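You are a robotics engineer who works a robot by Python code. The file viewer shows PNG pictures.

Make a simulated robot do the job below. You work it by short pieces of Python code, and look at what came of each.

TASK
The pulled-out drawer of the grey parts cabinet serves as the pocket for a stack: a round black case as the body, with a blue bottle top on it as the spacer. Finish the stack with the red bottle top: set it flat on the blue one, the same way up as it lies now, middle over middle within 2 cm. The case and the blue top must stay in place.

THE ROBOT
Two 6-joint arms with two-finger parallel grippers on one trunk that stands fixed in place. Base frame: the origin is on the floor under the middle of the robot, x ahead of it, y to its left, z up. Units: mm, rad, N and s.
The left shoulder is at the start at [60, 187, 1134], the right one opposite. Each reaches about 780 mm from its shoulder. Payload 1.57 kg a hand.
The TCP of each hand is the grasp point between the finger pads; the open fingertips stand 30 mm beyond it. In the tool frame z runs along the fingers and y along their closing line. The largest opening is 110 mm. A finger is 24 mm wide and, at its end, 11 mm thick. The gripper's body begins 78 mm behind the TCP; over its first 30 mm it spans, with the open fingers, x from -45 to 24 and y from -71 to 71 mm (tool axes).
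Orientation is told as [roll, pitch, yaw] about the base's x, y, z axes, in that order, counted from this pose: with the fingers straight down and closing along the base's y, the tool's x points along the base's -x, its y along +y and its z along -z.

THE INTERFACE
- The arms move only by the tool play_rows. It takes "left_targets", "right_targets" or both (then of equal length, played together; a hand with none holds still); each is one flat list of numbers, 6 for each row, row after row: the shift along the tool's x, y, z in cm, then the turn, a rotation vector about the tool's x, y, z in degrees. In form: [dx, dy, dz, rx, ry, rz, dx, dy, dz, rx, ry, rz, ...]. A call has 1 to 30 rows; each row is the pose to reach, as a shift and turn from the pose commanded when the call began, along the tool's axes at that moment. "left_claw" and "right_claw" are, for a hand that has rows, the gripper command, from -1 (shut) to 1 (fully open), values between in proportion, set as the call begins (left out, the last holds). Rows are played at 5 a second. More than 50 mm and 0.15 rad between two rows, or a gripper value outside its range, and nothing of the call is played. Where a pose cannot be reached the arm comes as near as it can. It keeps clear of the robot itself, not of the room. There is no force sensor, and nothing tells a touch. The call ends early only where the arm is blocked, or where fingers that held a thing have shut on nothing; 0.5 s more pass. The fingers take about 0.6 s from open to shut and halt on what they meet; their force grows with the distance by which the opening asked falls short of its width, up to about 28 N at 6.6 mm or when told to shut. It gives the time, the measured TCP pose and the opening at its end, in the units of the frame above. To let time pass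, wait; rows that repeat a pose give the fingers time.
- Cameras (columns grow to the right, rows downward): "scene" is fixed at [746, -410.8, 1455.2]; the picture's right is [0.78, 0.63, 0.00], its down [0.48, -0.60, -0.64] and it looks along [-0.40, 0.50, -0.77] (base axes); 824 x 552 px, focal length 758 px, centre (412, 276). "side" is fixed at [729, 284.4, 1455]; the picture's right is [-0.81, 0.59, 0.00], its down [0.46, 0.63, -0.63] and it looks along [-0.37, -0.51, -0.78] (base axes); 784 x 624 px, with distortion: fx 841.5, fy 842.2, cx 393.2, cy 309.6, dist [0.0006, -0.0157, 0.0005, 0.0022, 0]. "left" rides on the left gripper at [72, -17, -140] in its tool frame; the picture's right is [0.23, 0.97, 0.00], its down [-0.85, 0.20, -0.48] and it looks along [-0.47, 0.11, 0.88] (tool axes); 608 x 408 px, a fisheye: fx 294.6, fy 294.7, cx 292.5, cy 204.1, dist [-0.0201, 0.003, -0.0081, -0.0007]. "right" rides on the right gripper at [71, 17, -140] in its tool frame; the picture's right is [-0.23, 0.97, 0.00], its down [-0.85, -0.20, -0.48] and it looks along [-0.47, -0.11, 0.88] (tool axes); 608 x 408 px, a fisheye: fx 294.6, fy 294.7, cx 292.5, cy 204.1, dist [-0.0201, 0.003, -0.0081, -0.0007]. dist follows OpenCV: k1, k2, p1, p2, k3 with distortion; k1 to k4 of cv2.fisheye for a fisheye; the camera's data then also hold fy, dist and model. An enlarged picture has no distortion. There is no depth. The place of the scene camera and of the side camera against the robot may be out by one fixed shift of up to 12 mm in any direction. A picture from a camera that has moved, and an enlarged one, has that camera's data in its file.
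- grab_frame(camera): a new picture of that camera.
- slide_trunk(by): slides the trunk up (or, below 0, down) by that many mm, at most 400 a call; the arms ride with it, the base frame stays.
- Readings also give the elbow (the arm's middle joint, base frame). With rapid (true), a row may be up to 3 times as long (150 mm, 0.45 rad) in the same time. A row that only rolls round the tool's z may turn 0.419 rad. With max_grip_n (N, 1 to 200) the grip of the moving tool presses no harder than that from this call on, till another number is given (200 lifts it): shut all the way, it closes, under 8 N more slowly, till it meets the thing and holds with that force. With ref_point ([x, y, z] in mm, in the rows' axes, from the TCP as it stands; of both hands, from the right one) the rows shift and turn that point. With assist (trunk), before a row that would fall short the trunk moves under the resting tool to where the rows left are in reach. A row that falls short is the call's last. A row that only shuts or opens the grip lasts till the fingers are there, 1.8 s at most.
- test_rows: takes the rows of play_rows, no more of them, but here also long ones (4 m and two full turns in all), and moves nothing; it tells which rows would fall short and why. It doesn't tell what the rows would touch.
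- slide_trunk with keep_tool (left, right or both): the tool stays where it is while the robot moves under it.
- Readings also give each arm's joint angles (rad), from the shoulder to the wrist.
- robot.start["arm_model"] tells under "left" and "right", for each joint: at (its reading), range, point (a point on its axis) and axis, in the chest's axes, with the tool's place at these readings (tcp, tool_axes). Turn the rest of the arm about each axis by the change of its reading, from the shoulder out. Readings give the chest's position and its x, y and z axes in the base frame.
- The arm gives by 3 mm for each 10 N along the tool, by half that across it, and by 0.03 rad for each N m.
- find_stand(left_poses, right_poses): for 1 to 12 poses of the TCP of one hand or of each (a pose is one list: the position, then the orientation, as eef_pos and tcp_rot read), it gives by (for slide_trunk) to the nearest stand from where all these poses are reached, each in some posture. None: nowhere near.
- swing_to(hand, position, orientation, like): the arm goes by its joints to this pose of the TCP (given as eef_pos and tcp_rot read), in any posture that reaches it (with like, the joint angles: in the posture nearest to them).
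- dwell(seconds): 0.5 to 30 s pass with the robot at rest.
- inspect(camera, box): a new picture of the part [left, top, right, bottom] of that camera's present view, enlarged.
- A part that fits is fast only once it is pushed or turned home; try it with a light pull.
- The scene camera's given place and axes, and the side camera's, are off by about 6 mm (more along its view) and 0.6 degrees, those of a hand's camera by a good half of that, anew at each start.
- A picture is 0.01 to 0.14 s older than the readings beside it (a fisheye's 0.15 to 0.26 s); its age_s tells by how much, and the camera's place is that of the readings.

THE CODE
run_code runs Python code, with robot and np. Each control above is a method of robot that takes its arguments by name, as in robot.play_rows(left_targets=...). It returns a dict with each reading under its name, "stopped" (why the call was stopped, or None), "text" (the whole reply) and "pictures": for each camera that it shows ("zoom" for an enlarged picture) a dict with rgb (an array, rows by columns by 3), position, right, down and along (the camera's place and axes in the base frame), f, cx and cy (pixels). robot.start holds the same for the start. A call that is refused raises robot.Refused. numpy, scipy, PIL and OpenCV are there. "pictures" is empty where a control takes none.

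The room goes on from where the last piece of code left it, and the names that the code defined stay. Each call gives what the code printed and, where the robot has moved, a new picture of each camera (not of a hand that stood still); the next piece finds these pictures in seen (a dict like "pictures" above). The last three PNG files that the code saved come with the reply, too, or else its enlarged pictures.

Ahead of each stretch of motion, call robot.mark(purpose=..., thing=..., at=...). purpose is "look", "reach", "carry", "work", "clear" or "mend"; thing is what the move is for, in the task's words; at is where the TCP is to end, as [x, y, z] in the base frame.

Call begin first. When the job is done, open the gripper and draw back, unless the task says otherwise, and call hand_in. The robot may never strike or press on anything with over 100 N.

Request:
begin()

```text
The code runs in /workdir/runs/start0.
t: 0.0
left_eef_pos: [455.3, 112.6, 991.7]
left_tcp_rot: [-0.001, 0.002, 0.0]
left_width: 109.8
left_joint angles: [-0.185, 0.559, 0.0, 1.653, 0.0, 0.93, 0.185]
left_elbow: [235.0, 153.1, 1358.7]
right_eef_pos: [412.5, -257.7, 991.4]
right_tcp_rot: [-0.001, 0.002, 0.001]
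right_width: 110.0
right_joint angles: [0.194, 0.428, 0.0, 1.883, 0.0, 0.831, -0.194]
right_elbow: [204.5, -215.6, 1381.0]
trunk travel left (down, up): [-662.0, 328.0]
chest position: [0.6, -0.4, 1134.2]
chest axes: [[1.0, -0.0002, -0.0014], [0.0002, 1.0, 0.0004], [0.0014, -0.0004, 1.0]]
at 0 s; pictures: scene, right, left, side
```

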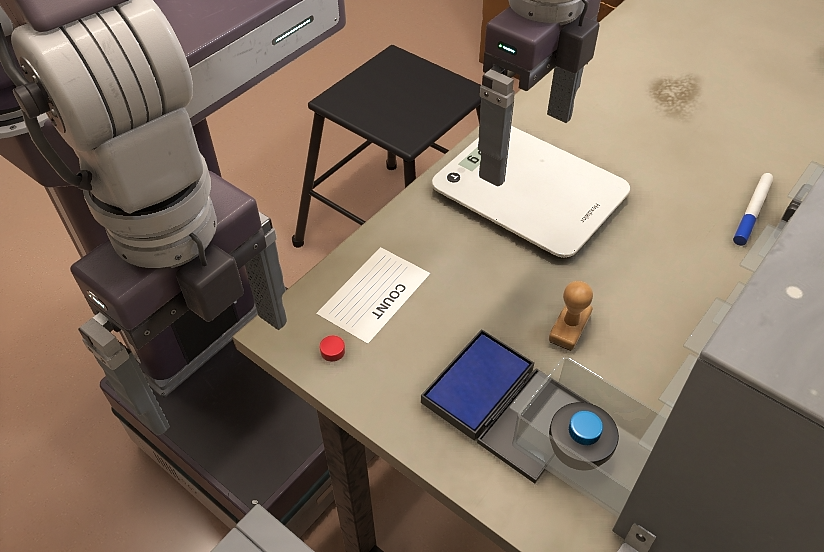

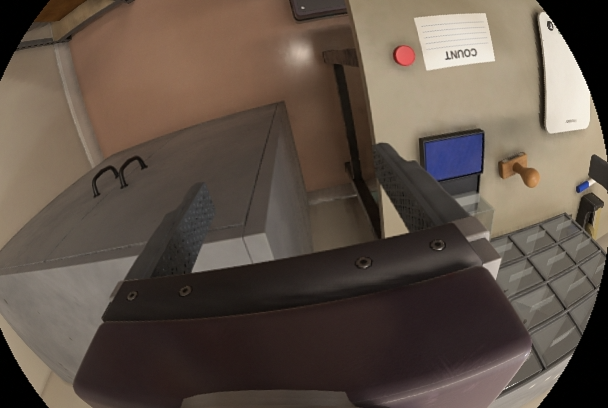

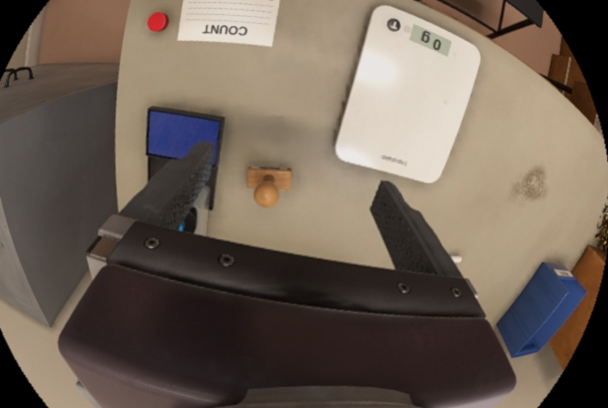

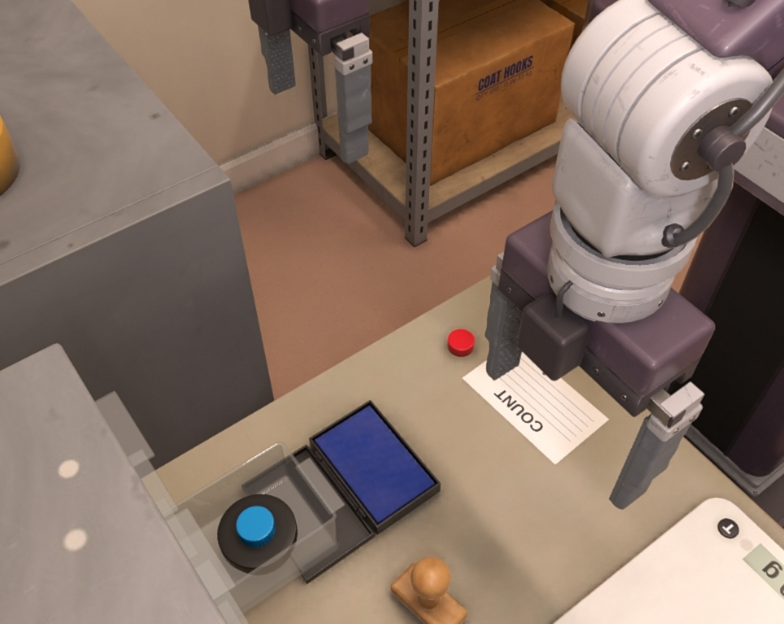

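```python
from PIL import Image
S=robot.start
print(S.keys())
for k,v in S['pictures'].items():
    print(k,{a:(b if a!='rgb' else b.shape) for a,b in v.items()})
print(S['arm_model'])
Z={}
def zoom(name,cam,box):
    r=robot.inspect(camera=cam,box=box)
    p=r['pictures']['zoom']; Z[name]=p
    Image.fromarray(p['rgb']).save(name+'.png')
    print(name,{a:(b if a!='rgb' else b.shape) for a,b in p.items()})
    return p
zoom('sc_dr','scene',[490,335,690,535])
zoom('sd_dr','side',[150,420,370,624])
zoom('sc_red','scene',[292,308,372,388])
```

```text
dict_keys(['stopped', 'text', 't', 'left_eef_pos', 'left_tcp_rot', 'left_width', 'left_joint angles', 'left_elbow', 'right_eef_pos', 'right_tcp_rot', 'right_width', 'right_joint angles', 'right_elbow', 'trunk travel left (down, up)', 'chest position', 'chest axes', 'pictures', 'arm_model'])
scene {'position': array([ 746. , -410.8, 1455.2]), 'right': array([0.7789, 0.6271, 0.    ]), 'down': array([ 0.4812, -0.5976, -0.6413]), 'along': array([-0.4022,  0.4996, -0.7673]), 'f': 758.3, 'cx': 412.0, 'cy': 276.0, 'age_s': 0.037, 'rgb': (552, 824, 3)}
right {'position': array([ 341.1, -241. , 1132. ]), 'right': array([2.286e-01, 9.735e-01, 9.000e-04]), 'down': array([ 0.8552, -0.2014,  0.4776]), 'along': array([ 0.4651, -0.1085, -0.8785]), 'f': 294.6, 'cx': 292.5, 'cy': 204.1, 'fy': 294.7, 'dist': array([-0.0201,  0.003 , -0.0081, -0.0007]), 'model': 'fisheye', 'age_s': 0.183, 'rgb': (408, 608, 3)}
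left {'position': array([ 383.1,   95.2, 1134. ]), 'right': array([-2.266e-01,  9.740e-01, -1.000e-04]), 'down': array([0.8562, 0.1992, 0.4766]), 'along': array([ 0.4643,  0.1079, -0.8791]), 'f': 294.6, 'cx': 292.5, 'cy': 204.1, 'fy': 294.7, 'dist': array([-0.0201,  0.003 , -0.0081, -0.0007]), 'model': 'fisheye', 'age_s': 0.2, 'rgb': (408, 608, 3)}
side {'position': array([ 729. ,  284.4, 1455. ]), 'right': array([-0.8064,  0.5914,  0.    ]), 'down': array([ 0.4595,  0.6266, -0.6295]), 'along': array([-0.3723, -0.5076, -0.777 ]), 'f': 841.5, 'cx': 393.2, 'cy': 309.6, 'fy': 842.2, 'dist': array([ 0.0006, -0.0157,  0.0005,  0.0022,  0.    ]), 'model': 'radial', 'age_s': 0.04, 'rgb': (624, 784, 3)}
{'left': {'at': [-0.18535, 0.55763, 0.0, 1.65318, -0.00017, 0.93026, 0.18518], 'range': [[-2.25147, 2.25147], [-0.31416, 2.70526], [0.0, 0.0], [0.03491, 2.56563], [-2.86234, 2.86234], [-0.95993, 2.00713], [-3.00197, 3.00197]], 'point': [[58.5, 187.8, -99.7], [58.4, 187.8, 0.3], [102.9, 179.5, 73.1], [234.5, 154.8, 225.3], [317.5, 139.2, 204.2], [452.4, 113.9, 102.3], [452.5, 113.9, 32.3]], 'axis': [[-0.0014, 0.0004, 1.0], [0.1843, 0.9829, -0.0001], [0.0, 0.0, 0.0], [0.1843, 0.9829, -0.0001], [-0.7891, 0.1481, 0.5961], [0.1844, 0.9828, 0.0], [-0.0018, 0.0004, 1.0]], 'slides': [False, False, False, False, False, False, False], 'tcp': [452.8, 113.9, -140.7], 'tool_axes': [[-1.0, 0.0003, -0.0018], [0.0003, 1.0, -0.0004], [0.0018, -0.0004, -1.0]]}, 'right': {'at': [0.19426, 0.42813, 0.0, 1.88269, 0.0, 0.8306, -0.19426], 'range': [[-2.25147, 2.25147], [-0.31416, 2.70526], [0.0, 0.0], [0.03491, 2.56563], [-2.86234, 2.86234], [-0.95993, 2.00713], [-3.00197, 3.00197]], 'point': [[58.5, -187.0, -99.5], [58.4, -186.9, 0.5], [93.2, -193.8, 78.5], [204.2, -215.6, 246.8], [284.6, -231.4, 217.3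], [408.6, -255.8, 102.3], [408.7, -255.9, 32.3]], 'axis': [[0.0014, -0.0004, -1.0], [0.1931, 0.9812, -0.0001], [0.0, 0.0, 0.0], [0.1931, 0.9812, -0.0001], [0.7256, -0.1429, -0.6731], [0.1931, 0.9812, -0.0001], [0.0018, -0.0004, -1.0]], 'slides': [False, False, False, False, False, False, False], 'tcp': [409.0, -255.9, -140.7], 'tool_axes': [[-1.0, 0.0001, -0.0018], [0.0001, 1.0, -0.0004], [0.0018, -0.0004, -1.0]]}}
sc_dr {'position': array([ 746. , -410.8, 1455.2]), 'right': array([0.7789, 0.6271, 0.    ]), 'down': array([ 0.4812, -0.5976, -0.6413]), 'along': array([-0.4022,  0.4996, -0.7673]), 'f': 2092.9, 'cx': -79.3, 'cy': -162.8, 'age_s': 0.037, 'rgb': (552, 824, 3)}
sd_dr {'position': array([ 729. ,  284.4, 1455. ]), 'right': array([-0.8064,  0.5914,  0.    ]), 'down': array([ 0.4595,  0.6266, -0.6295]), 'along': array([-0.3723, -0.5076, -0.777 ]), 'f': 2594.2, 'cx': 803.8, 'cy': -340.0, 'age_s': 0.04, 'rgb': (630, 784, 3)}
sc_red {'position': array([ 746. , -410.8, 1455.2]), 'right': array([0.7789, 0.6271, 0.    ]), 'down': array([ 0.4812, -0.5976, -0.6413]), 'along': array([-0.4022,  0.4996, -0.7673]), 'f': 5232.3, 'cx': 964.0, 'cy': -220.8, 'age_s': 0.037, 'rgb': (552, 824, 3)}
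at 0 s; pictures: sc_dr.png, sd_dr.png, sc_red.png
```

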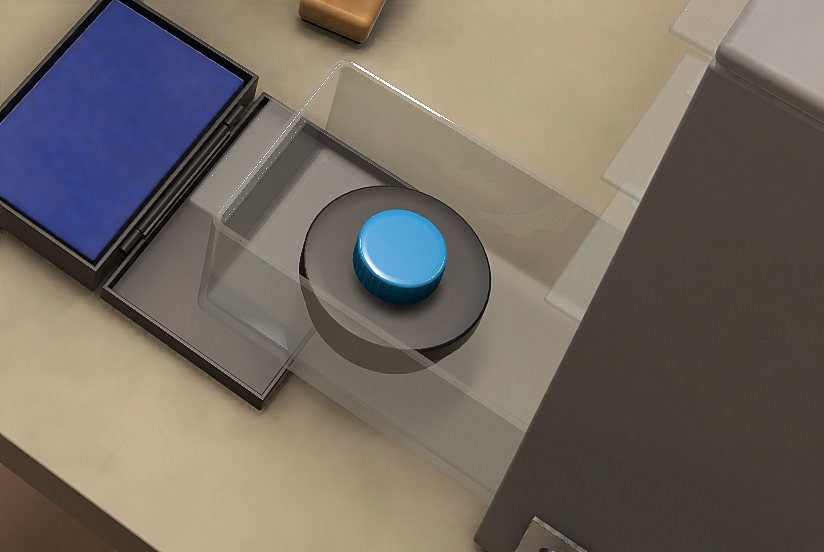

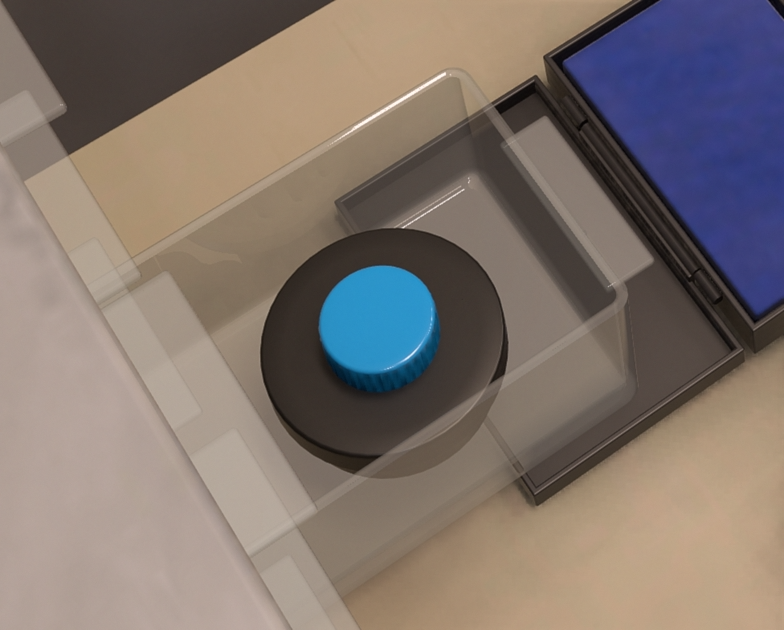

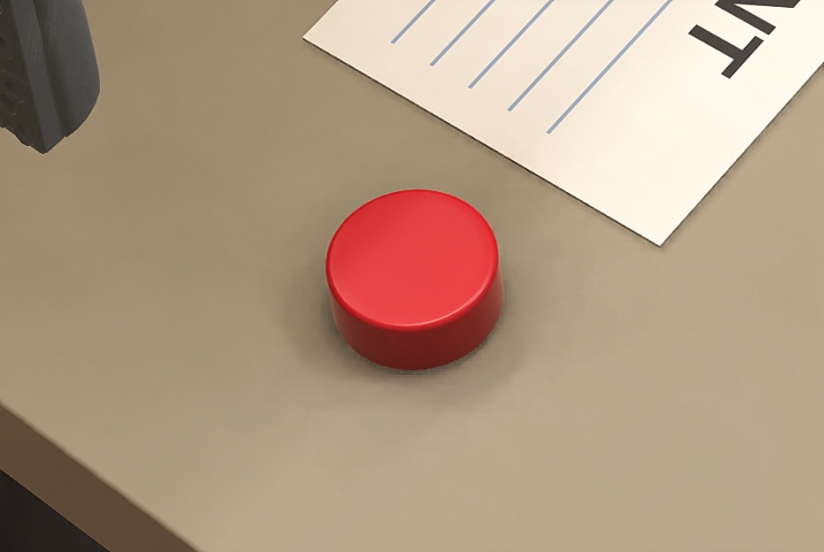

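```python
zoom('sd_red','side',[421,303,501,383])
zoom('r_red','right',[364,15,444,95])
zoom('l_red','left',[120,0,200,70])
```

```text
sd_red {'position': array([ 729. ,  284.4, 1455. ]), 'right': array([-0.8064,  0.5914,  0.    ]), 'down': array([ 0.4595,  0.6266, -0.6295]), 'along': array([-0.3723, -0.5076, -0.777 ]), 'f': 6634.6, 'cx': -142.4, 'cy': 51.8, 'age_s': 0.04, 'rgb': (630, 784, 3)}
r_red {'position': array([ 341.1, -241. , 1132. ]), 'right': array([2.286e-01, 9.735e-01, 9.000e-04]), 'down': array([ 0.8552, -0.2014,  0.4776]), 'along': array([ 0.4651, -0.1085, -0.8785]), 'f': 1310.7, 'cx': -320.3, 'cy': 1130.1, 'age_s': 0.183, 'rgb': (608, 608, 3)}
l_red {'position': array([ 383.1,   95.2, 1134. ]), 'right': array([-2.266e-01,  9.740e-01, -1.000e-04]), 'down': array([0.8562, 0.1992, 0.4766]), 'along': array([ 0.4643,  0.1079, -0.8791]), 'f': 1203.4, 'cx': 1032.6, 'cy': 1222.6, 'age_s': 0.2, 'rgb': (608, 608, 3)}
at 0 s; pictures: sd_red.png, r_red.png, l_red.png
```

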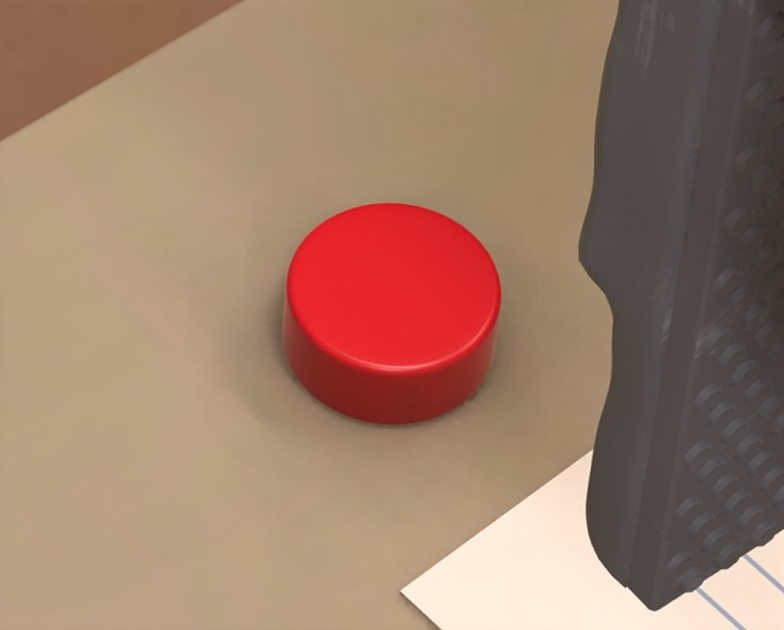

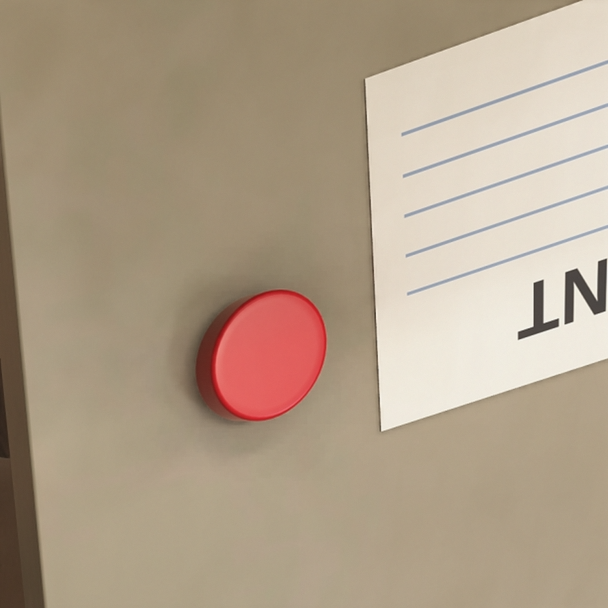

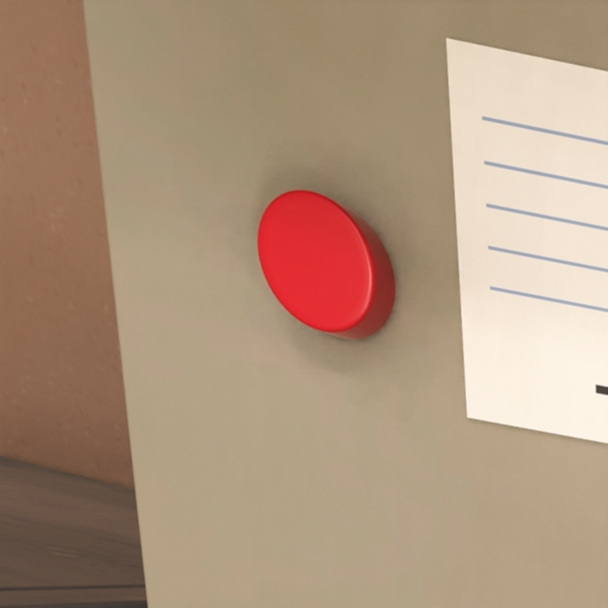

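```python
import cv2
np.set_printoptions(precision=1,suppress=True)
def ray(p,u,v):
    f=p['f'];fy=p.get('fy',f)
    if p.get('model')=='fisheye':
        K=np.array([[f,0,p['cx']],[0,fy,p['cy']],[0,0,1]])
        x,y=cv2.fisheye.undistortPoints(np.array([[[u,v]]],float),K,np.array(p['dist'],float))[0,0]
    elif p.get('model')=='radial':
        K=np.array([[f,0,p['cx']],[0,fy,p['cy']],[0,0,1]])
        x,y=cv2.undistortPoints(np.array([[[u,v]]],float),K,np.array(p['dist'],float))[0,0]
    else:
        x=(u-p['cx'])/f;y=(v-p['cy'])/fy
    d=p['along']+x*p['right']+y*p['down']
    return np.array(p['position'],float),d/np.linalg.norm(d)
def proj(p,P):
    P=np.atleast_2d(np.array(P,float))-p['position']
    c=np.stack([P@p['right'],P@p['down'],P@p['along']],1)
    f=p['f'];fy=p.get('fy',f)
    K=np.array([[f,0,p['cx']],[0,fy,p['cy']],[0,0,1]])
    if p.get('model')=='fisheye':
        return cv2.fisheye.projectPoints(c[None],np.zeros(3),np.zeros(3),K,np.array(p['dist'],float))[0][0]
    if p.get('model')=='radial':
        return cv2.projectPoints(c,np.zeros(3),np.zeros(3),K,np.array(p['dist'],float))[0][:,0]
    return np.stack([c[:,0]/c[:,2]*f+p['cx'],c[:,1]/c[:,2]*fy+p['cy']],1)
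def tri(obs):
    A=np.zeros((3,3));b=np.zeros(3);R=[]
    for p,u,v in obs:
        o,d=ray(p,u,v);M=np.eye(3)-np.outer(d,d);A+=M;b+=M@o;R.append((o,M))
    X=np.linalg.solve(A,b)
    return X,np.array([np.linalg.norm(M@(X-o)) for o,M in R])
def onz(p,u,v,z):
    o,d=ray(p,u,v);return o+d*(z-o[2])/d[2]
red=[(Z['sc_red'],412,258),(Z['sd_red'],394,287),(Z['r_red'],269,355),(Z['l_red'],315,261)]
c1=[(Z['sc_red'],661,246),(Z['sd_red'],401,591),(Z['r_red'],381,431),(Z['l_red'],467,417)]
c2=[(Z['sc_red'],303,38),(Z['r_red'],365,78),(Z['l_red'],446,38)]
for n,o in [('red',red),('c1',c1)]:
    print(n,'all',tri(o),'fixed',tri(o[:2]),'hands',tri(o[2:]))
print('c2',tri(c2),tri(c2[1:]))
A,B=Z['sc_dr'],Z['sd_dr']
print('blue',tri([(A,401,248),(B,378,319)]))
print('case',tri([(A,397,268),(B,383,342)]))
print('drawer front +y corner',tri([(A,344,62),(B,624,296)]))
print('drawer front -y corner',tri([(A,217,221),(B,455,69)]))
print('lid corner -y',tri([(A,262,401),(B,335,203)]))
print('lid hinge corner +y',tri([(A,265,94),(B,743,351)]))
```

```text
red all (array([363.1, -93.9, 755.7]), array([10.3,  4.2,  2.4,  5.5])) fixed (array([371. , -92.6, 763.7]), array([5.6, 5.6])) hands (array([359.4, -95.2, 755.1]), array([1.9, 1.9]))
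c1 all (array([387.8, -61.5, 744.4]), array([10.2,  4.4,  2.2,  5.4])) fixed (array([395.3, -60.4, 752.9]), array([5.6, 5.6])) hands (array([384.2, -62.6, 743.6]), array([1.9, 1.9]))
c2 (array([311. , -64.8, 740.3]), array([8.8, 2.1, 7. ])) (array([307.7, -67.7, 744.2]), array([2.1, 2.1]))
blue (array([647.4, -25.7, 802.1]), array([4.2, 4.2]))
case (array([648.2, -25.6, 788.6]), array([4.5, 4.5]))
drawer front +y corner (array([595. ,  16.1, 821.2]), array([4.6, 4.6]))
drawer front -y corner (array([595.5, -67.7, 822.1]), array([4.7, 4.7]))
lid corner -y (array([633.9, -84.7, 760.3]), array([4.5, 4.5]))
lid hinge corner +y (array([564.4,  24.4, 760.9]), array([5., 5.]))
at 0 s; pictures: none, as the robot has not moved
```

```python
zoom('sc_lf','scene',[455,75,595,200])
zoom('sd_rf','side',[245,45,395,175])
zoom('sd_lf','side',[455,340,675,520])
```

```text
sc_lf {'position': array([ 746. , -410.8, 1455.2]), 'right': array([0.8, 0.6, 0. ]), 'down': array([ 0.5, -0.6, -0.6]), 'along': array([-0.4,  0.5, -0.8]), 'f': 3348.7, 'cx': -87.0, 'cy': 887.6, 'age_s': 0.037, 'rgb': (552, 824, 3)}
sd_rf {'position': array([ 729. ,  284.4, 1455. ]), 'right': array([-0.8,  0.6,  0. ]), 'down': array([ 0.5,  0.6, -0.6]), 'along': array([-0.4, -0.5, -0.8]), 'f': 4068.5, 'cx': 746.9, 'cy': 1279.8, 'age_s': 0.04, 'rgb': (630, 784, 3)}
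sd_lf {'position': array([ 729. ,  284.4, 1455. ]), 'right': array([-0.8,  0.6,  0. ]), 'down': array([ 0.5,  0.6, -0.6]), 'along': array([-0.4, -0.5, -0.8]), 'f': 2948.4, 'cx': -208.8, 'cy': -106.3, 'age_s': 0.04, 'rgb': (630, 784, 3)}
at 0 s; pictures: sc_lf.png, sd_rf.png, sd_lf.png
```

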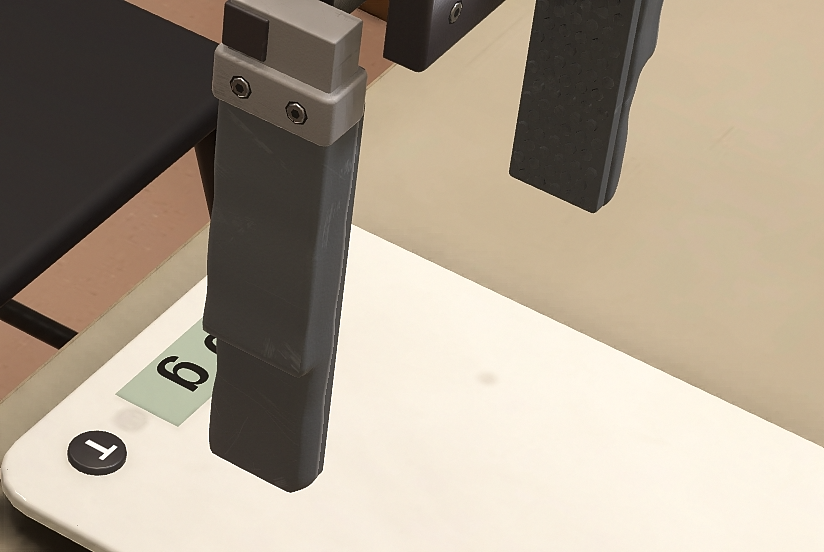

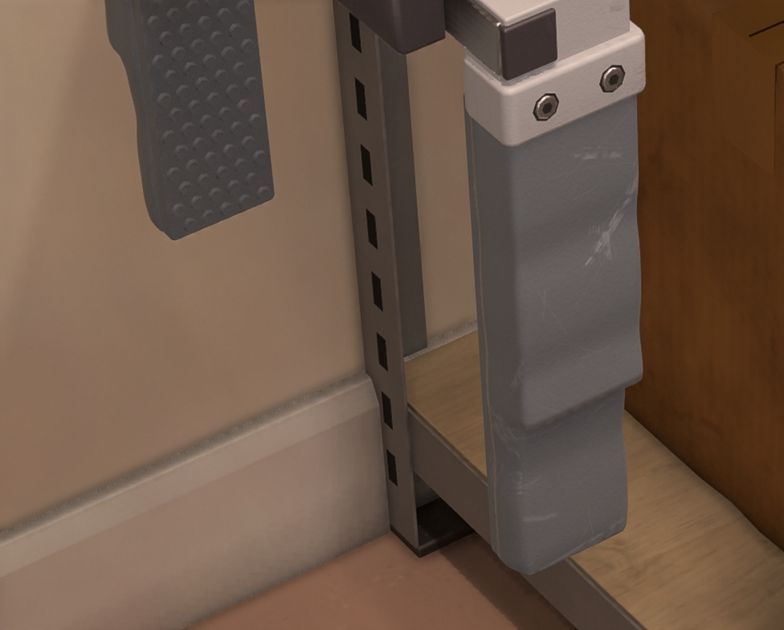

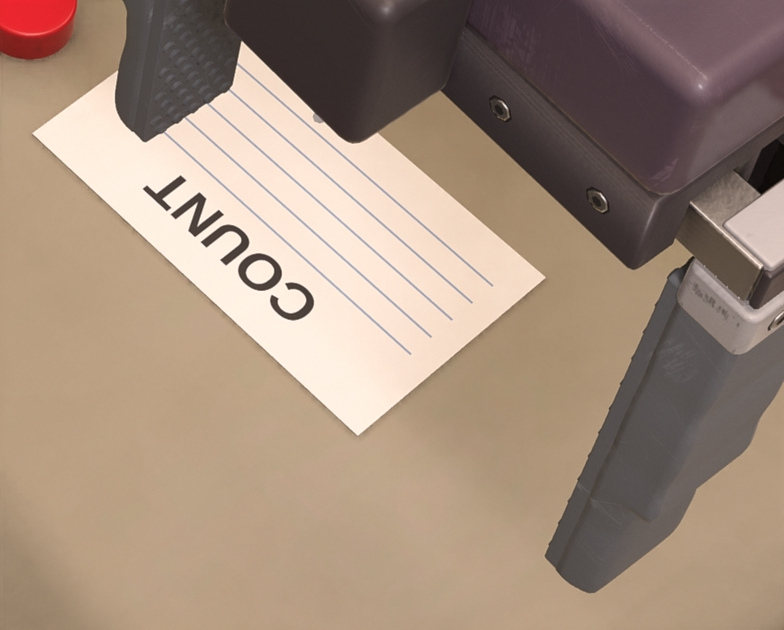

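```python
zoom('r_pad','right',[405,115,525,235])
zoom('l_pad','left',[135,95,305,245])
zoom('sc_pad','scene',[410,270,610,450])
```

```text
r_pad {'position': array([ 341.1, -241. , 1132. ]), 'right': array([0.2, 1. , 0. ]), 'down': array([ 0.9, -0.2,  0.5]), 'along': array([ 0.5, -0.1, -0.9]), 'f': 895.1, 'cx': -362.1, 'cy': 428.1, 'age_s': 0.183, 'rgb': (608, 608, 3)}
l_pad {'position': array([ 383.1,   95.2, 1134. ]), 'right': array([-0.2,  1. , -0. ]), 'down': array([0.9, 0.2, 0.5]), 'along': array([ 0.5,  0.1, -0.9]), 'f': 897.5, 'cx': 567.9, 'cy': 430.6, 'age_s': 0.2, 'rgb': (608, 608, 3)}
sc_pad {'position': array([ 746. , -410.8, 1455.2]), 'right': array([0.8, 0.6, 0. ]), 'down': array([ 0.5, -0.6, -0.6]), 'along': array([-0.4,  0.5, -0.8]), 'f': 2325.5, 'cx': 111.5, 'cy': 18.4, 'age_s': 0.037, 'rgb': (552, 824, 3)}
at 0 s; pictures: r_pad.png, l_pad.png, sc_pad.png
```

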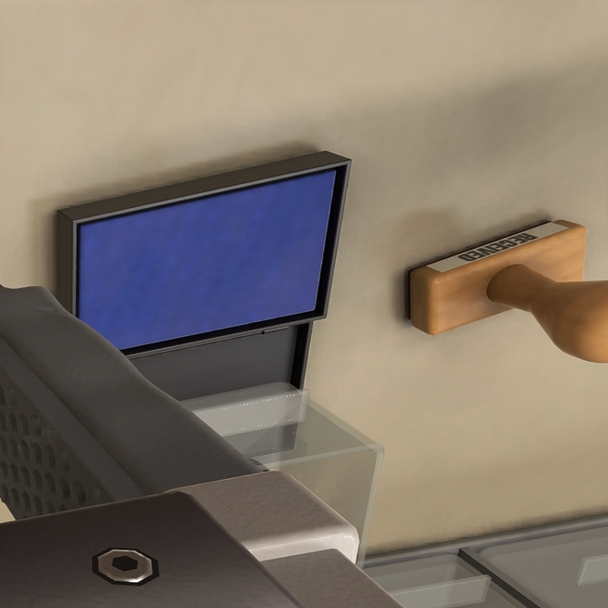

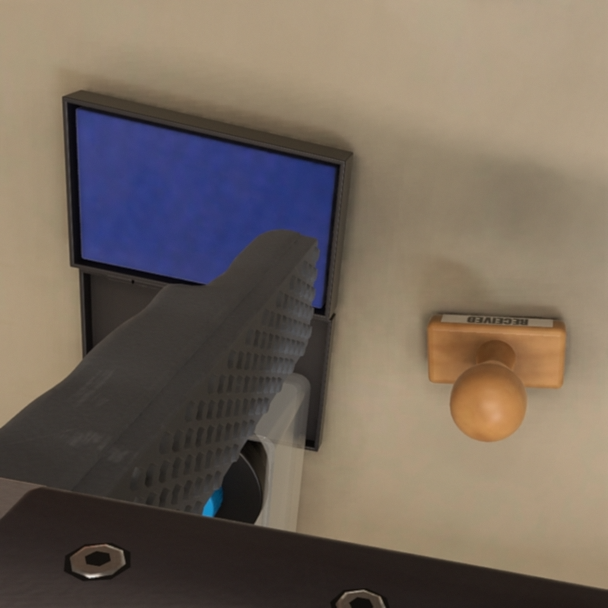

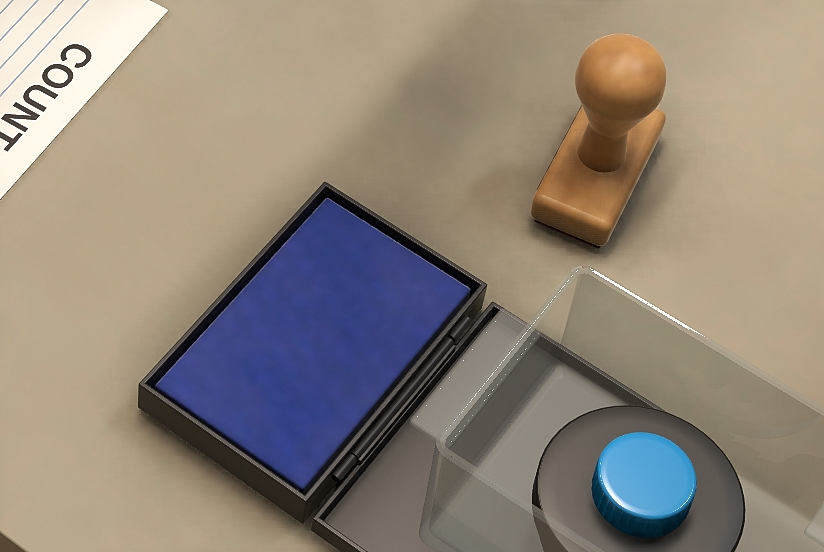

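```python
zoom('r_card','right',[405,0,505,85])
zoom('l_card','left',[170,0,290,70])
zoom('sc_card','scene',[250,235,440,365])
```

```text
r_card {'position': array([ 341.1, -241. , 1132. ]), 'right': array([0.2, 1. , 0. ]), 'down': array([ 0.9, -0.2,  0.5]), 'along': array([ 0.5, -0.1, -0.9]), 'f': 790.9, 'cx': -340.4, 'cy': 939.1, 'age_s': 0.183, 'rgb': (608, 608, 3)}
l_card {'position': array([ 383.1,   95.2, 1134. ]), 'right': array([-0.2,  1. , -0. ]), 'down': array([0.9, 0.2, 0.5]), 'along': array([ 0.5,  0.1, -0.9]), 'f': 1120.7, 'cx': 618.0, 'cy': 1094.1, 'age_s': 0.2, 'rgb': (608, 608, 3)}
sc_card {'position': array([ 746. , -410.8, 1455.2]), 'right': array([0.8, 0.6, 0. ]), 'down': array([ 0.5, -0.6, -0.6]), 'along': array([-0.4,  0.5, -0.8]), 'f': 3219.9, 'cx': 696.5, 'cy': 174.1, 'age_s': 0.037, 'rgb': (552, 824, 3)}
at 0 s; pictures: r_card.png, l_card.png, sc_card.png
```

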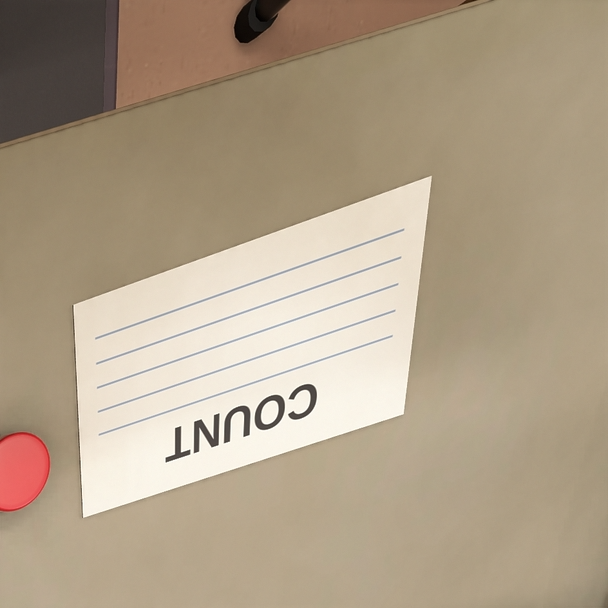

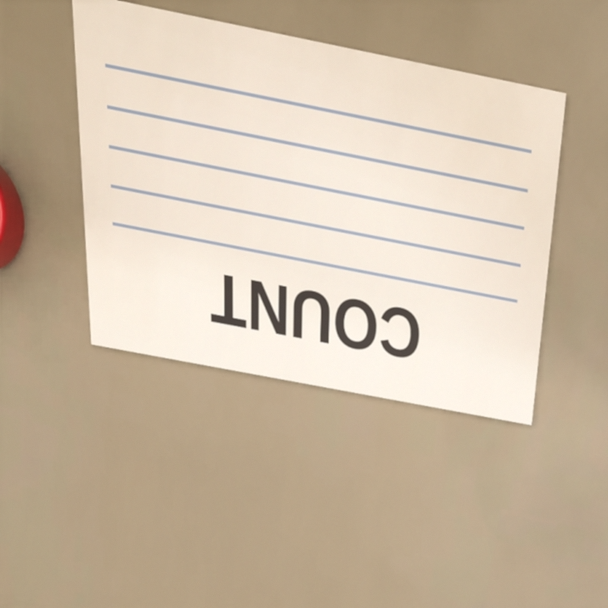

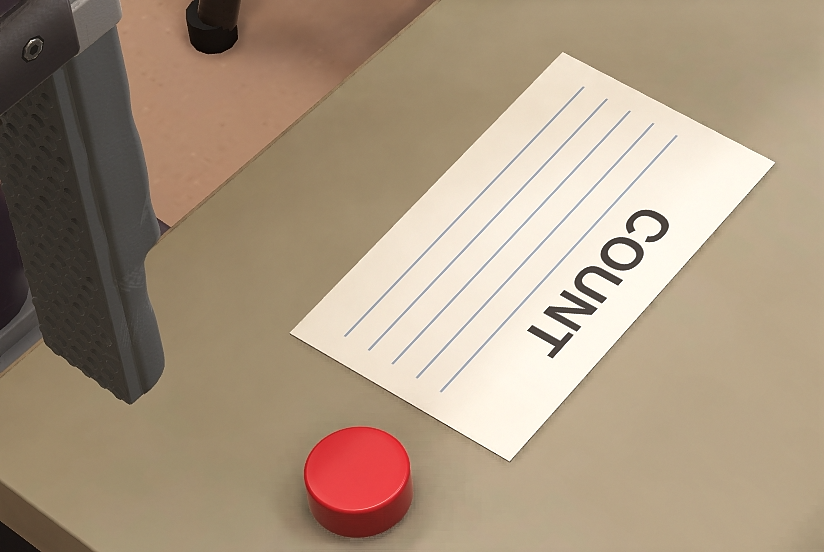

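```python
zoom('r_f1','right',[165,165,245,245])
zoom('r_f2','right',[355,125,435,205])
zoom('l_f2','left',[355,165,435,245])
```

```text
r_f1 {'position': array([ 341.1, -241. , 1132. ]), 'right': array([0.2, 1. , 0. ]), 'down': array([ 0.9, -0.2,  0.5]), 'along': array([ 0.5, -0.1, -0.9]), 'f': 1994.3, 'cx': 932.2, 'cy': 297.0, 'age_s': 0.183, 'rgb': (608, 608, 3)}
r_f2 {'position': array([ 341.1, -241. , 1132. ]), 'right': array([0.2, 1. , 0. ]), 'down': array([ 0.9, -0.2,  0.5]), 'along': array([ 0.5, -0.1, -0.9]), 'f': 1850.9, 'cx': -399.6, 'cy': 580.5, 'age_s': 0.183, 'rgb': (608, 608, 3)}
l_f2 {'position': array([ 383.1,   95.2, 1134. ]), 'right': array([-0.2,  1. , -0. ]), 'down': array([0.9, 0.2, 0.5]), 'along': array([ 0.5,  0.1, -0.9]), 'f': 1919.9, 'cx': -414.5, 'cy': 297.3, 'age_s': 0.2, 'rgb': (608, 608, 3)}
at 0 s; pictures: r_f1.png, r_f2.png, l_f2.png
```

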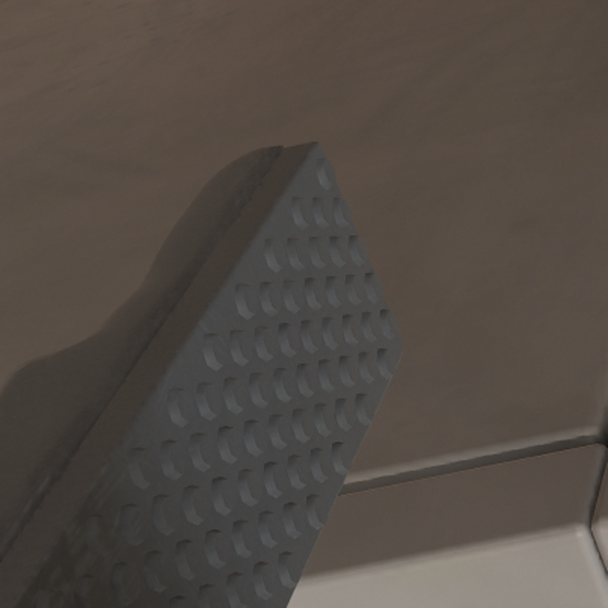

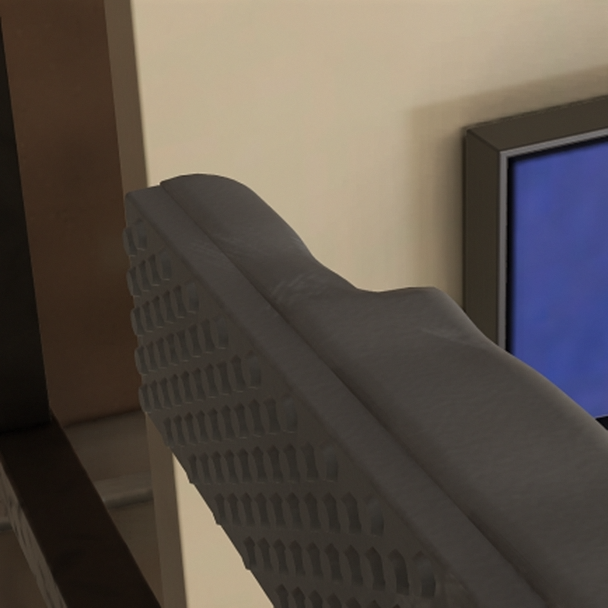

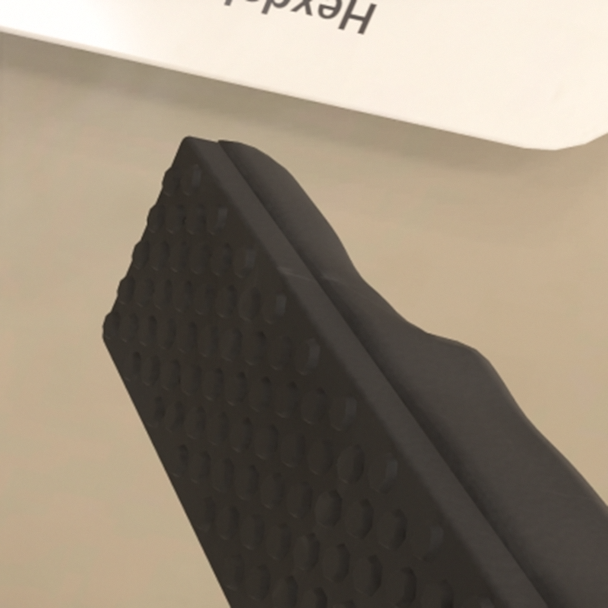

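```python
from scipy.optimize import least_squares
from scipy.spatial.transform import Rotation as Rot
R0=np.diag([-1.,1,-1])
def Rtool(rpy): return Rot.from_euler('xyz',rpy).as_matrix()@R0
P0=S['pictures']
Z['sc_full']=P0['scene'];Z['sd_full']=P0['side'];Z['r_full']=P0['right'];Z['l_full']=P0['left']
cams=['sc','sd','r','l']
feat={
'red':[('sc_red',412,258),('sd_red',394,287),('r_red',269,355),('l_red',315,261)],
'c1':[('sc_red',661,246),('sd_red',401,591),('r_red',381,431),('l_red',467,417)],
'c2':[('sc_red',303,38),('r_red',365,78),('l_red',446,38)],
'c3':[('sc_card',563,52),('sd_lf',545,277),('r_card',432,176),('l_card',566,94)],
'c4':[('sc_card',774,162),('sd_lf',358,435),('r_card',404,414),('l_card',532,425)],
'blue':[('sc_dr',401,248),('sd_dr',378,319)],
'case':[('sc_dr',397,268),('sd_dr',383,342)],
'dr+':[('sc_dr',344,62),('sd_dr',624,296),('r_pad',383,448)],
'dr-':[('sc_dr',217,221),('sd_dr',455,69)],
'lid1':[('sc_dr',262,401),('sd_dr',335,203)],
'lid2':[('sc_dr',265,94),('sd_dr',743,351)],
'pad1':[('sc_pad',325,183),('r_pad',351,159),('l_pad',346,160),('sd_full',439.5,484.5)],
'pad2':[('sc_pad',139,383),('r_pad',73,221),('l_pad',63,97),('sd_full',370.5,402)],
'pad3':[('sc_pad',306,495),('l_pad',71,265),('sd_dr',544,56)],
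'knob':[('sc_pad',620.5,79),('l_pad',488,402),('sd_full',430.5,577)],
}
pose0={h:(np.array(S[n+'_eef_pos']),Rtool(S[n+'_tcp_rot'])) for h,n in [('l','left'),('r','right')]}
# finger corners: hand, sign tool x, sign y
fing=[('l',1,1,'sc_lf',510,175),('l',-1,1,'sc_lf',595,213),('l',-1,-1,'sd_lf',145,142),('l',1,-1,'sd_lf',232,88),
('r',-1,-1,'sd_rf',173,240),('r',1,-1,'sd_rf',274,197),('r',1,1,'sc_card',44,344),('r',-1,1,'sc_card',131,404),
('r',1,-1,'r_f1',318,141),('r',-1,-1,'r_f1',403,345),('r',1,1,'r_f2',126,192),('r',-1,1,'r_f2',144,408),
('l',1,1,'l_f2',187,136),('l',-1,1,'l_f2',103,337),('l',1,-1,'l_pad',318,238),('l',-1,-1,'l_pad',307,343)]
def corr(p,c):
    q=dict(p);R=Rot.from_rotvec(c[3:]).as_matrix()
    q['position']=np.array(p['position'])+c[:3]
    for k in('right','down','along'):q[k]=R@p[k]
    return q
names=list(feat)
X0=np.array([tri([(Z[n],u,v) for n,u,v in feat[k]])[0] for k in names])
def rr(n,u,v,X,C):
    q=corr(Z[n],C[n.split('_')[0]]);o,d=ray(q,u,v);w=X-o;return w-d*(w@d)
def res(x):
    C={c:x[6*i:6*i+6] for i,c in enumerate(cams)};sh=x[24:27];fp=x[27:30];X=x[30:].reshape(-1,3);r=[]
    for k,P in zip(names,X):
        for n,u,v in feat[k]: r+=list(rr(n,u,v,P,C)/(0.8 if k.startswith('dr') or 'full' in n else 0.4))
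    for h,sx,sy,n,u,v in fing:
        t,R=pose0[h];r+=list(rr(n,u,v,t+R@np.array([sx*fp[0],sy*fp[1],fp[2]]),C)/0.6)
    for c in('sc','sd'): r+=list((C[c][:3]-sh)/4.5)+list(C[c][3:]/0.007)
    for c in('r','l'): r+=list(C[c][:3]/2.5)+list(C[c][3:]/0.004)
    r+=list(sh/6)+list((fp-[11.5,55.3,30])/[1,.5,.5])
    zc=X[1:5,2];r+=list((zc-zc.mean())/0.2)
    return np.array(r)
x0=np.r_[np.zeros(27),11.5,55,30,X0.ravel()]
sol=least_squares(res,x0,x_scale='jac');x=sol.x
C={c:x[6*i:6*i+6] for i,c in enumerate(cams)}
cov=np.linalg.inv(sol.jac.T@sol.jac);sd=np.sqrt(np.diag(cov))
print('cost',sol.cost,len(sol.fun),'max',np.abs(sol.fun).max())
for c in cams:print(c,C[c][:3],np.degrees(C[c][3:]).round(2).tolist())
print(x[24:30])
F=dict(zip(names,x[30:].reshape(-1,3)))
for k,s in zip(names,sd[30:].reshape(-1,3)):print(k,F[k],s)
def ZC(n):return corr(Z[n],C[n.split('_')[0]])
zoom('sc_cab','scene',[610,130,824,400])
zoom('sd_cab','side',[0,330,270,624])
zoom('r_cab','right',[470,185,608,400])
```

```text
cost 14.75336895113299 220 max 1.5886224605370103
sc [-9.  -2.6  1.6] [-0.04, 0.42, 0.14]
sd [-10.1  -0.8  -1.4] [0.15, -0.19, 0.21]
r [-1.6  0.9  1.8] [0.18, 0.09, 0.26]
l [-0.2 -1.7  0.7] [-0.03, -0.09, 0.06]
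[-7.5 -1.3  0.1 11.5 55.4 30.1]
red [358.4 -94.3 760.4] [0.6 0.4 1.1]
c1 [382.8 -62.  749.6] [0.6 0.4 1.1]
c2 [307.2 -67.5 749.6] [0.7 0.4 1.1]
c3 [298.1  59.2 749.7] [0.7 0.5 1.1]
c4 [373.6  64.8 749.7] [0.6 0.5 1.1]
blue [636.1 -26.  798.5] [0.6 0.5 1.1]
case [636.9 -25.8 784.8] [0.7 0.5 1.1]
dr+ [583.5  15.9 818.4] [0.7 0.7 1.2]
dr- [584.1 -68.4 818.5] [0.8 0.7 1.4]
lid1 [622.6 -85.2 756.1] [0.7 0.5 1.1]
lid2 [552.5  24.  757.5] [0.6 0.5 1.1]
pad1 [478.3  23.9 766.2] [0.5 0.4 1.1]
pad2 [478.7 -85.3 767.1] [0.5 0.4 1. ]
pad3 [548.3 -84.5 767.3] [0.6 0.4 1. ]
knob [549.7  99.  809.9] [0.5 0.5 1. ]
sc_cab {'position': array([ 746. , -410.8, 1455.2]), 'right': array([0.8, 0.6, 0. ]), 'down': array([ 0.5, -0.6, -0.6]), 'along': array([-0.4,  0.5, -0.8]), 'f': 1550.3, 'cx': -18.3, 'cy': 298.5, 'age_s': 0.037, 'rgb': (552, 824, 3)}
sd_cab {'position': array([ 729. ,  284.4, 1455. ]), 'right': array([-0.8,  0.6,  0. ]), 'down': array([ 0.5,  0.6, -0.6]), 'along': array([-0.4, -0.5, -0.8]), 'f': 1797.7, 'cx': 847.0, 'cy': -43.5, 'age_s': 0.04, 'rgb': (630, 784, 3)}
r_cab {'position': array([ 341.1, -241. , 1132. ]), 'right': array([0.2, 1. , 0. ]), 'down': array([ 0.9, -0.2,  0.5]), 'along': array([ 0.5, -0.1, -0.9]), 'f': 268.1, 'cx': 32.9, 'cy': 32.9, 'age_s': 0.183, 'rgb': (608, 608, 3)}
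at 0 s; pictures: sc_cab.png, sd_cab.png, r_cab.png
```

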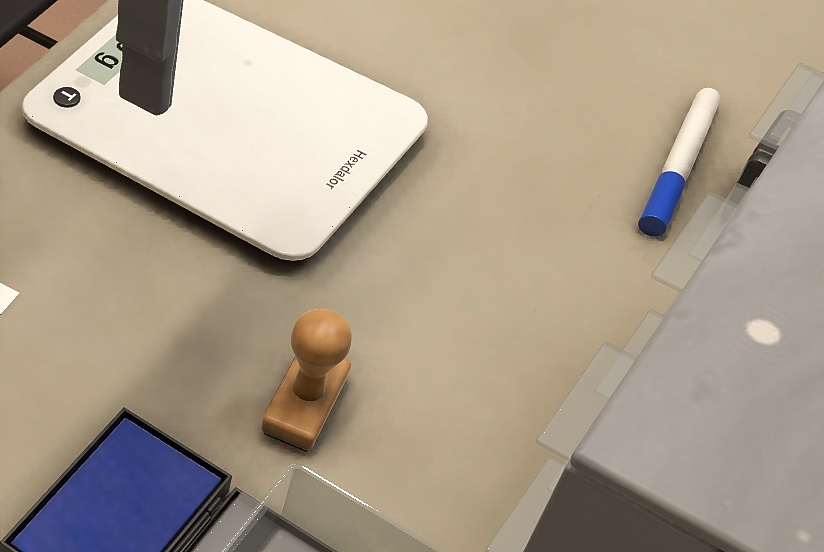

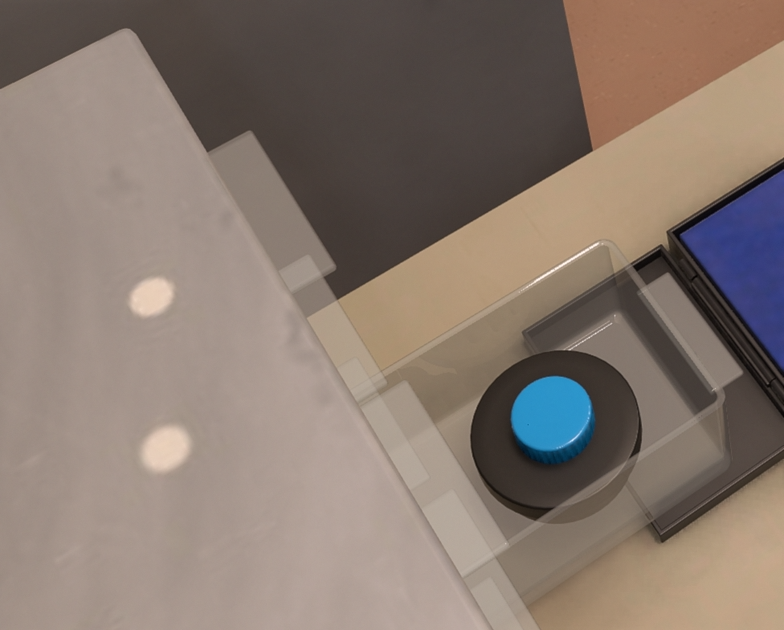

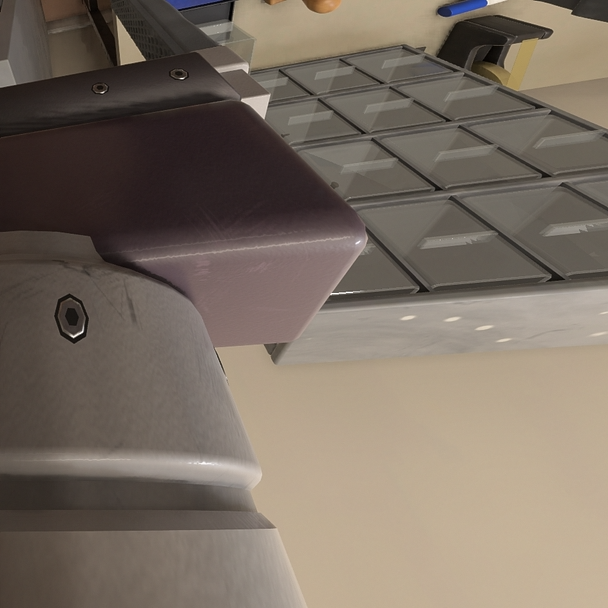

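```python
a,b=ZC('sc_cab'),ZC('sd_cab')
print('cab top corner',tri([(a,573,461),(b,130,29)]))
print('spot',tri([(a,763,332),(b,151,297)]))
print('top handle -y',tri([(a,537,441),(b,251,131)]))
print('top handle +y',tri([(a,606,343),(b,335,266)]))
print('cab bottom corner',onz(ZC('sc_dr'),474,541,750))
print('row2 handle',tri([(ZC('sc_dr'),545,298),(ZC('sd_dr'),166,271)]))
# circle fits
def circ(p,pts,z):
    Q=np.array([onz(p,u,v,z)[:2] for u,v in pts])
    s=least_squares(lambda c:np.linalg.norm(Q-c[:2],axis=1)-c[2],np.r_[Q.mean(0),15]);return s.x
def mask(p,col):
    im=p['rgb'].astype(float);r,g,b_=im[...,0],im[...,1],im[...,2]
    m=((r>1.7*g)&(r>1.7*b_)&(r>50)) if col=='red' else ((b_>1.35*r+8)&(g>1.2*r+5)&(g>0.55*b_))
    m=cv2.morphologyEx(m.astype(np.uint8),cv2.MORPH_OPEN,np.ones((3,3)))
    cs,_=cv2.findContours(m,cv2.RETR_EXTERNAL,cv2.CHAIN_APPROX_NONE);return max(cs,key=cv2.contourArea)[:,0].astype(float)
th=np.linspace(0,2*np.pi,180,endpoint=False)
dirs=np.stack([np.cos(th[::5]),np.sin(th[::5])],1)
def cylpts(c,bev=0.8):
    x,y,zt,r,h=c
    return np.vstack([np.c_[x+rr_*np.cos(th),y+rr_*np.sin(th),np.full(180,z)] for rr_,z in[(r-bev,zt),(r-0.3*bev,zt-0.3*bev),(r,zt-bev),(r,zt-h)]])
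def fitcyl(ps,col,c0):
    sup=[(mask(p,col)@dirs.T).max(0) for p in ps]
    def f(c):
        out=[]
        for i,(p,s) in enumerate(zip(ps,sup)):
            sc=np.linalg.norm(c[:3]-p['position'])/p['f']
            out+=list((((proj(p,cylpts(c[:5]))@dirs.T).max(0)-s)*sc+dirs@c[5+2*i:7+2*i]))
        return np.r_[out,c[5:]*0.5]
    s=least_squares(f,np.r_[c0,np.zeros(2*len(ps))],loss='soft_l1',f_scale=0.3);return s.x,np.std(s.fun)
print('red',fitcyl([ZC(n) for n in('sc_red','sd_red','r_red','l_red')],'red',[358,-94,760,14,12]))
print('blue',fitcyl([ZC(n) for n in('sc_dr','sd_dr')],'blue',[636,-26,798,16,13]))
print('case',circ(ZC('sd_dr'),[(261,350),(390,228),(503,335),(375,456)],785))
zoom('sc_rh','scene',[0,0,330,450])
zoom('sd_lh','side',[460,0,784,520])
```

```text
cab top corner (array([ 705.7,  -80.2, 1045. ]), array([0.5, 0.5]))
spot (array([ 733.4,    5.8, 1048.3]), array([0., 0.]))
top handle -y (array([ 690.1,  -53.4, 1011.9]), array([0.3, 0.3]))
top handle +y (array([ 690.1,    2. , 1012.3]), array([0.4, 0.4]))
cab bottom corner [706.2 -80.  750. ]
row2 handle (array([684.1, -43.5, 850.8]), array([4.9, 4.9]))
red (array([358.6, -94.4, 761.1,  13.8,  12.2,  -0.1,  -0. ,   0.2,  -0. ,
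         0.2,  -0. ,  -0.1,   0.1]), np.float64(0.211179808405678))
blue (array([636.5, -26. , 799.9,  15.6,  12.5,  -0. ,   0.1,  -0. ,  -0.1]), np.float64(0.08016608906592897))
case [636.4 -26.7  33. ]
sc_rh {'position': array([ 746. , -410.8, 1455.2]), 'right': array([0.8, 0.6, 0. ]), 'down': array([ 0.5, -0.6, -0.6]), 'along': array([-0.4,  0.5, -0.8]), 'f': 930.2, 'cx': 505.4, 'cy': 338.6, 'age_s': 0.037, 'rgb': (552, 824, 3)}
sd_lh {'position': array([ 729. ,  284.4, 1455. ]), 'right': array([-0.8,  0.6,  0. ]), 'down': array([ 0.5,  0.6, -0.6]), 'along': array([-0.4, -0.5, -0.8]), 'f': 1020.0, 'cx': 303.2, 'cy': 375.0, 'age_s': 0.04, 'rgb': (630, 784, 3)}
at 0 s; pictures: sc_rh.png, sd_lh.png
```

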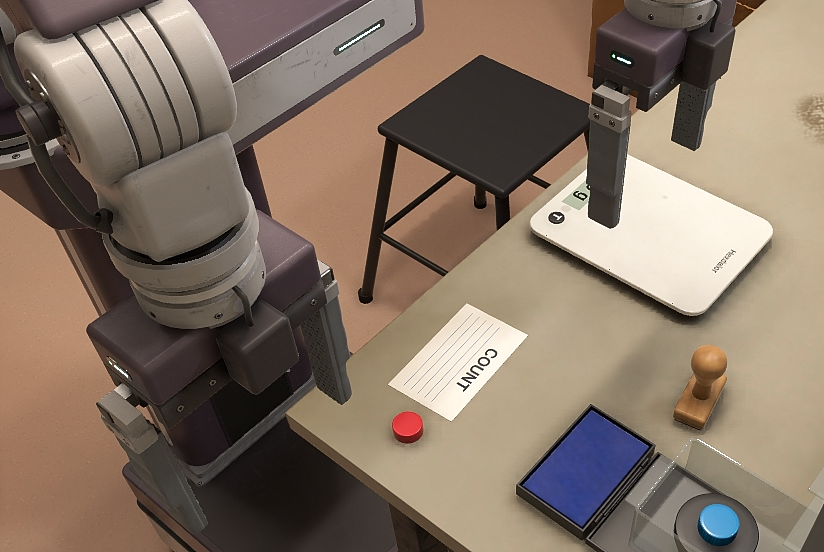

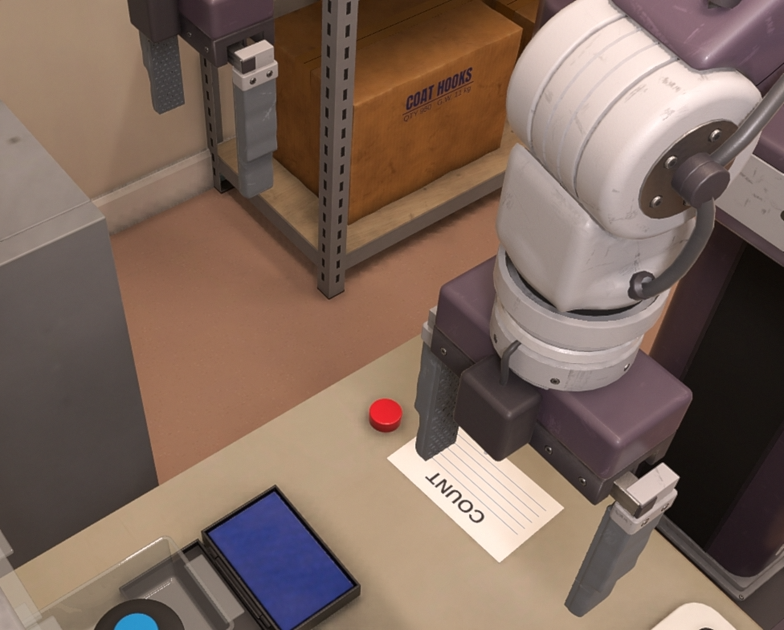

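```python
print('big cabinet corner',tri([(ZC('sd_full'),229,180),(ZC('sc_full'),256,504)]))
from scipy.spatial.transform import Slerp
cmd=[np.array(S['right_eef_pos'],float),Rtool(S['right_tcp_rot'])]
def rows(poses):
    p0,Rc=cmd;out=[]
    for p,R in poses:
        out+=list(Rc.T@(np.array(p)-p0)/10)+list(np.degrees(Rot.from_matrix(Rc.T@R).as_rotvec()))
    return [float(v) for v in out]
def play(poses,**kw):
    global last
    r=robot.play_rows(right_targets=rows(poses),**kw);last=r
    cmd[0]=np.array(poses[-1][0],float);cmd[1]=poses[-1][1]
    print(r['text']);print('stopped',r['stopped'],'cmd',cmd[0]);return r
def ease(n):
    t=np.arange(1,n+1)/n;return t*t*(3-2*t)
def bez(P,n):
    P=np.array(P,float);t=np.linspace(0,1,400)[:,None]
    from math import comb
    k=len(P)-1;Q=sum(comb(k,i)*t**i*(1-t)**(k-i)*P[i] for i in range(k+1))
    s=np.r_[0,np.cumsum(np.linalg.norm(np.diff(Q,axis=0),axis=1))]
    return np.array([[np.interp(e*s[-1],s,Q[:,j]) for j in range(3)] for e in ease(n)])
rpy=[0,-np.radians(20),0];RG=Rtool(rpy)
G=np.array([352.5,-94.4,783.6]);PL=np.array([630.4,-26,834])
pre=G+[0,0,35]
print(robot.find_stand(right_poses=[list(map(float,p))+rpy for p in(pre,G,PL+[0,0,45],PL)])['text'])
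print(robot.test_rows(right_targets=rows([(pre,RG),(G,RG),(G+[10,0,80],RG),(PL+[-80,-10,50],RG),(PL+[0,0,40],RG),(PL,RG),(PL+[-10,0,60],RG),(PL+[-130,-110,130],RG)]))['text'])
```

```text
big cabinet corner (array([ 489.3, -302.8,  897.1]), array([0.8, 0.8]))
by: None
right hand would fall short: row 1, 2, 3, 4 (row 1: the arm can't take that pose from this posture; short by 98.0 mm and 0.14 rad; another posture of the arm reaches the last pose; with assist the robot looks for a place from which the rows are in reach)
at 0 s; pictures: scene, side
```

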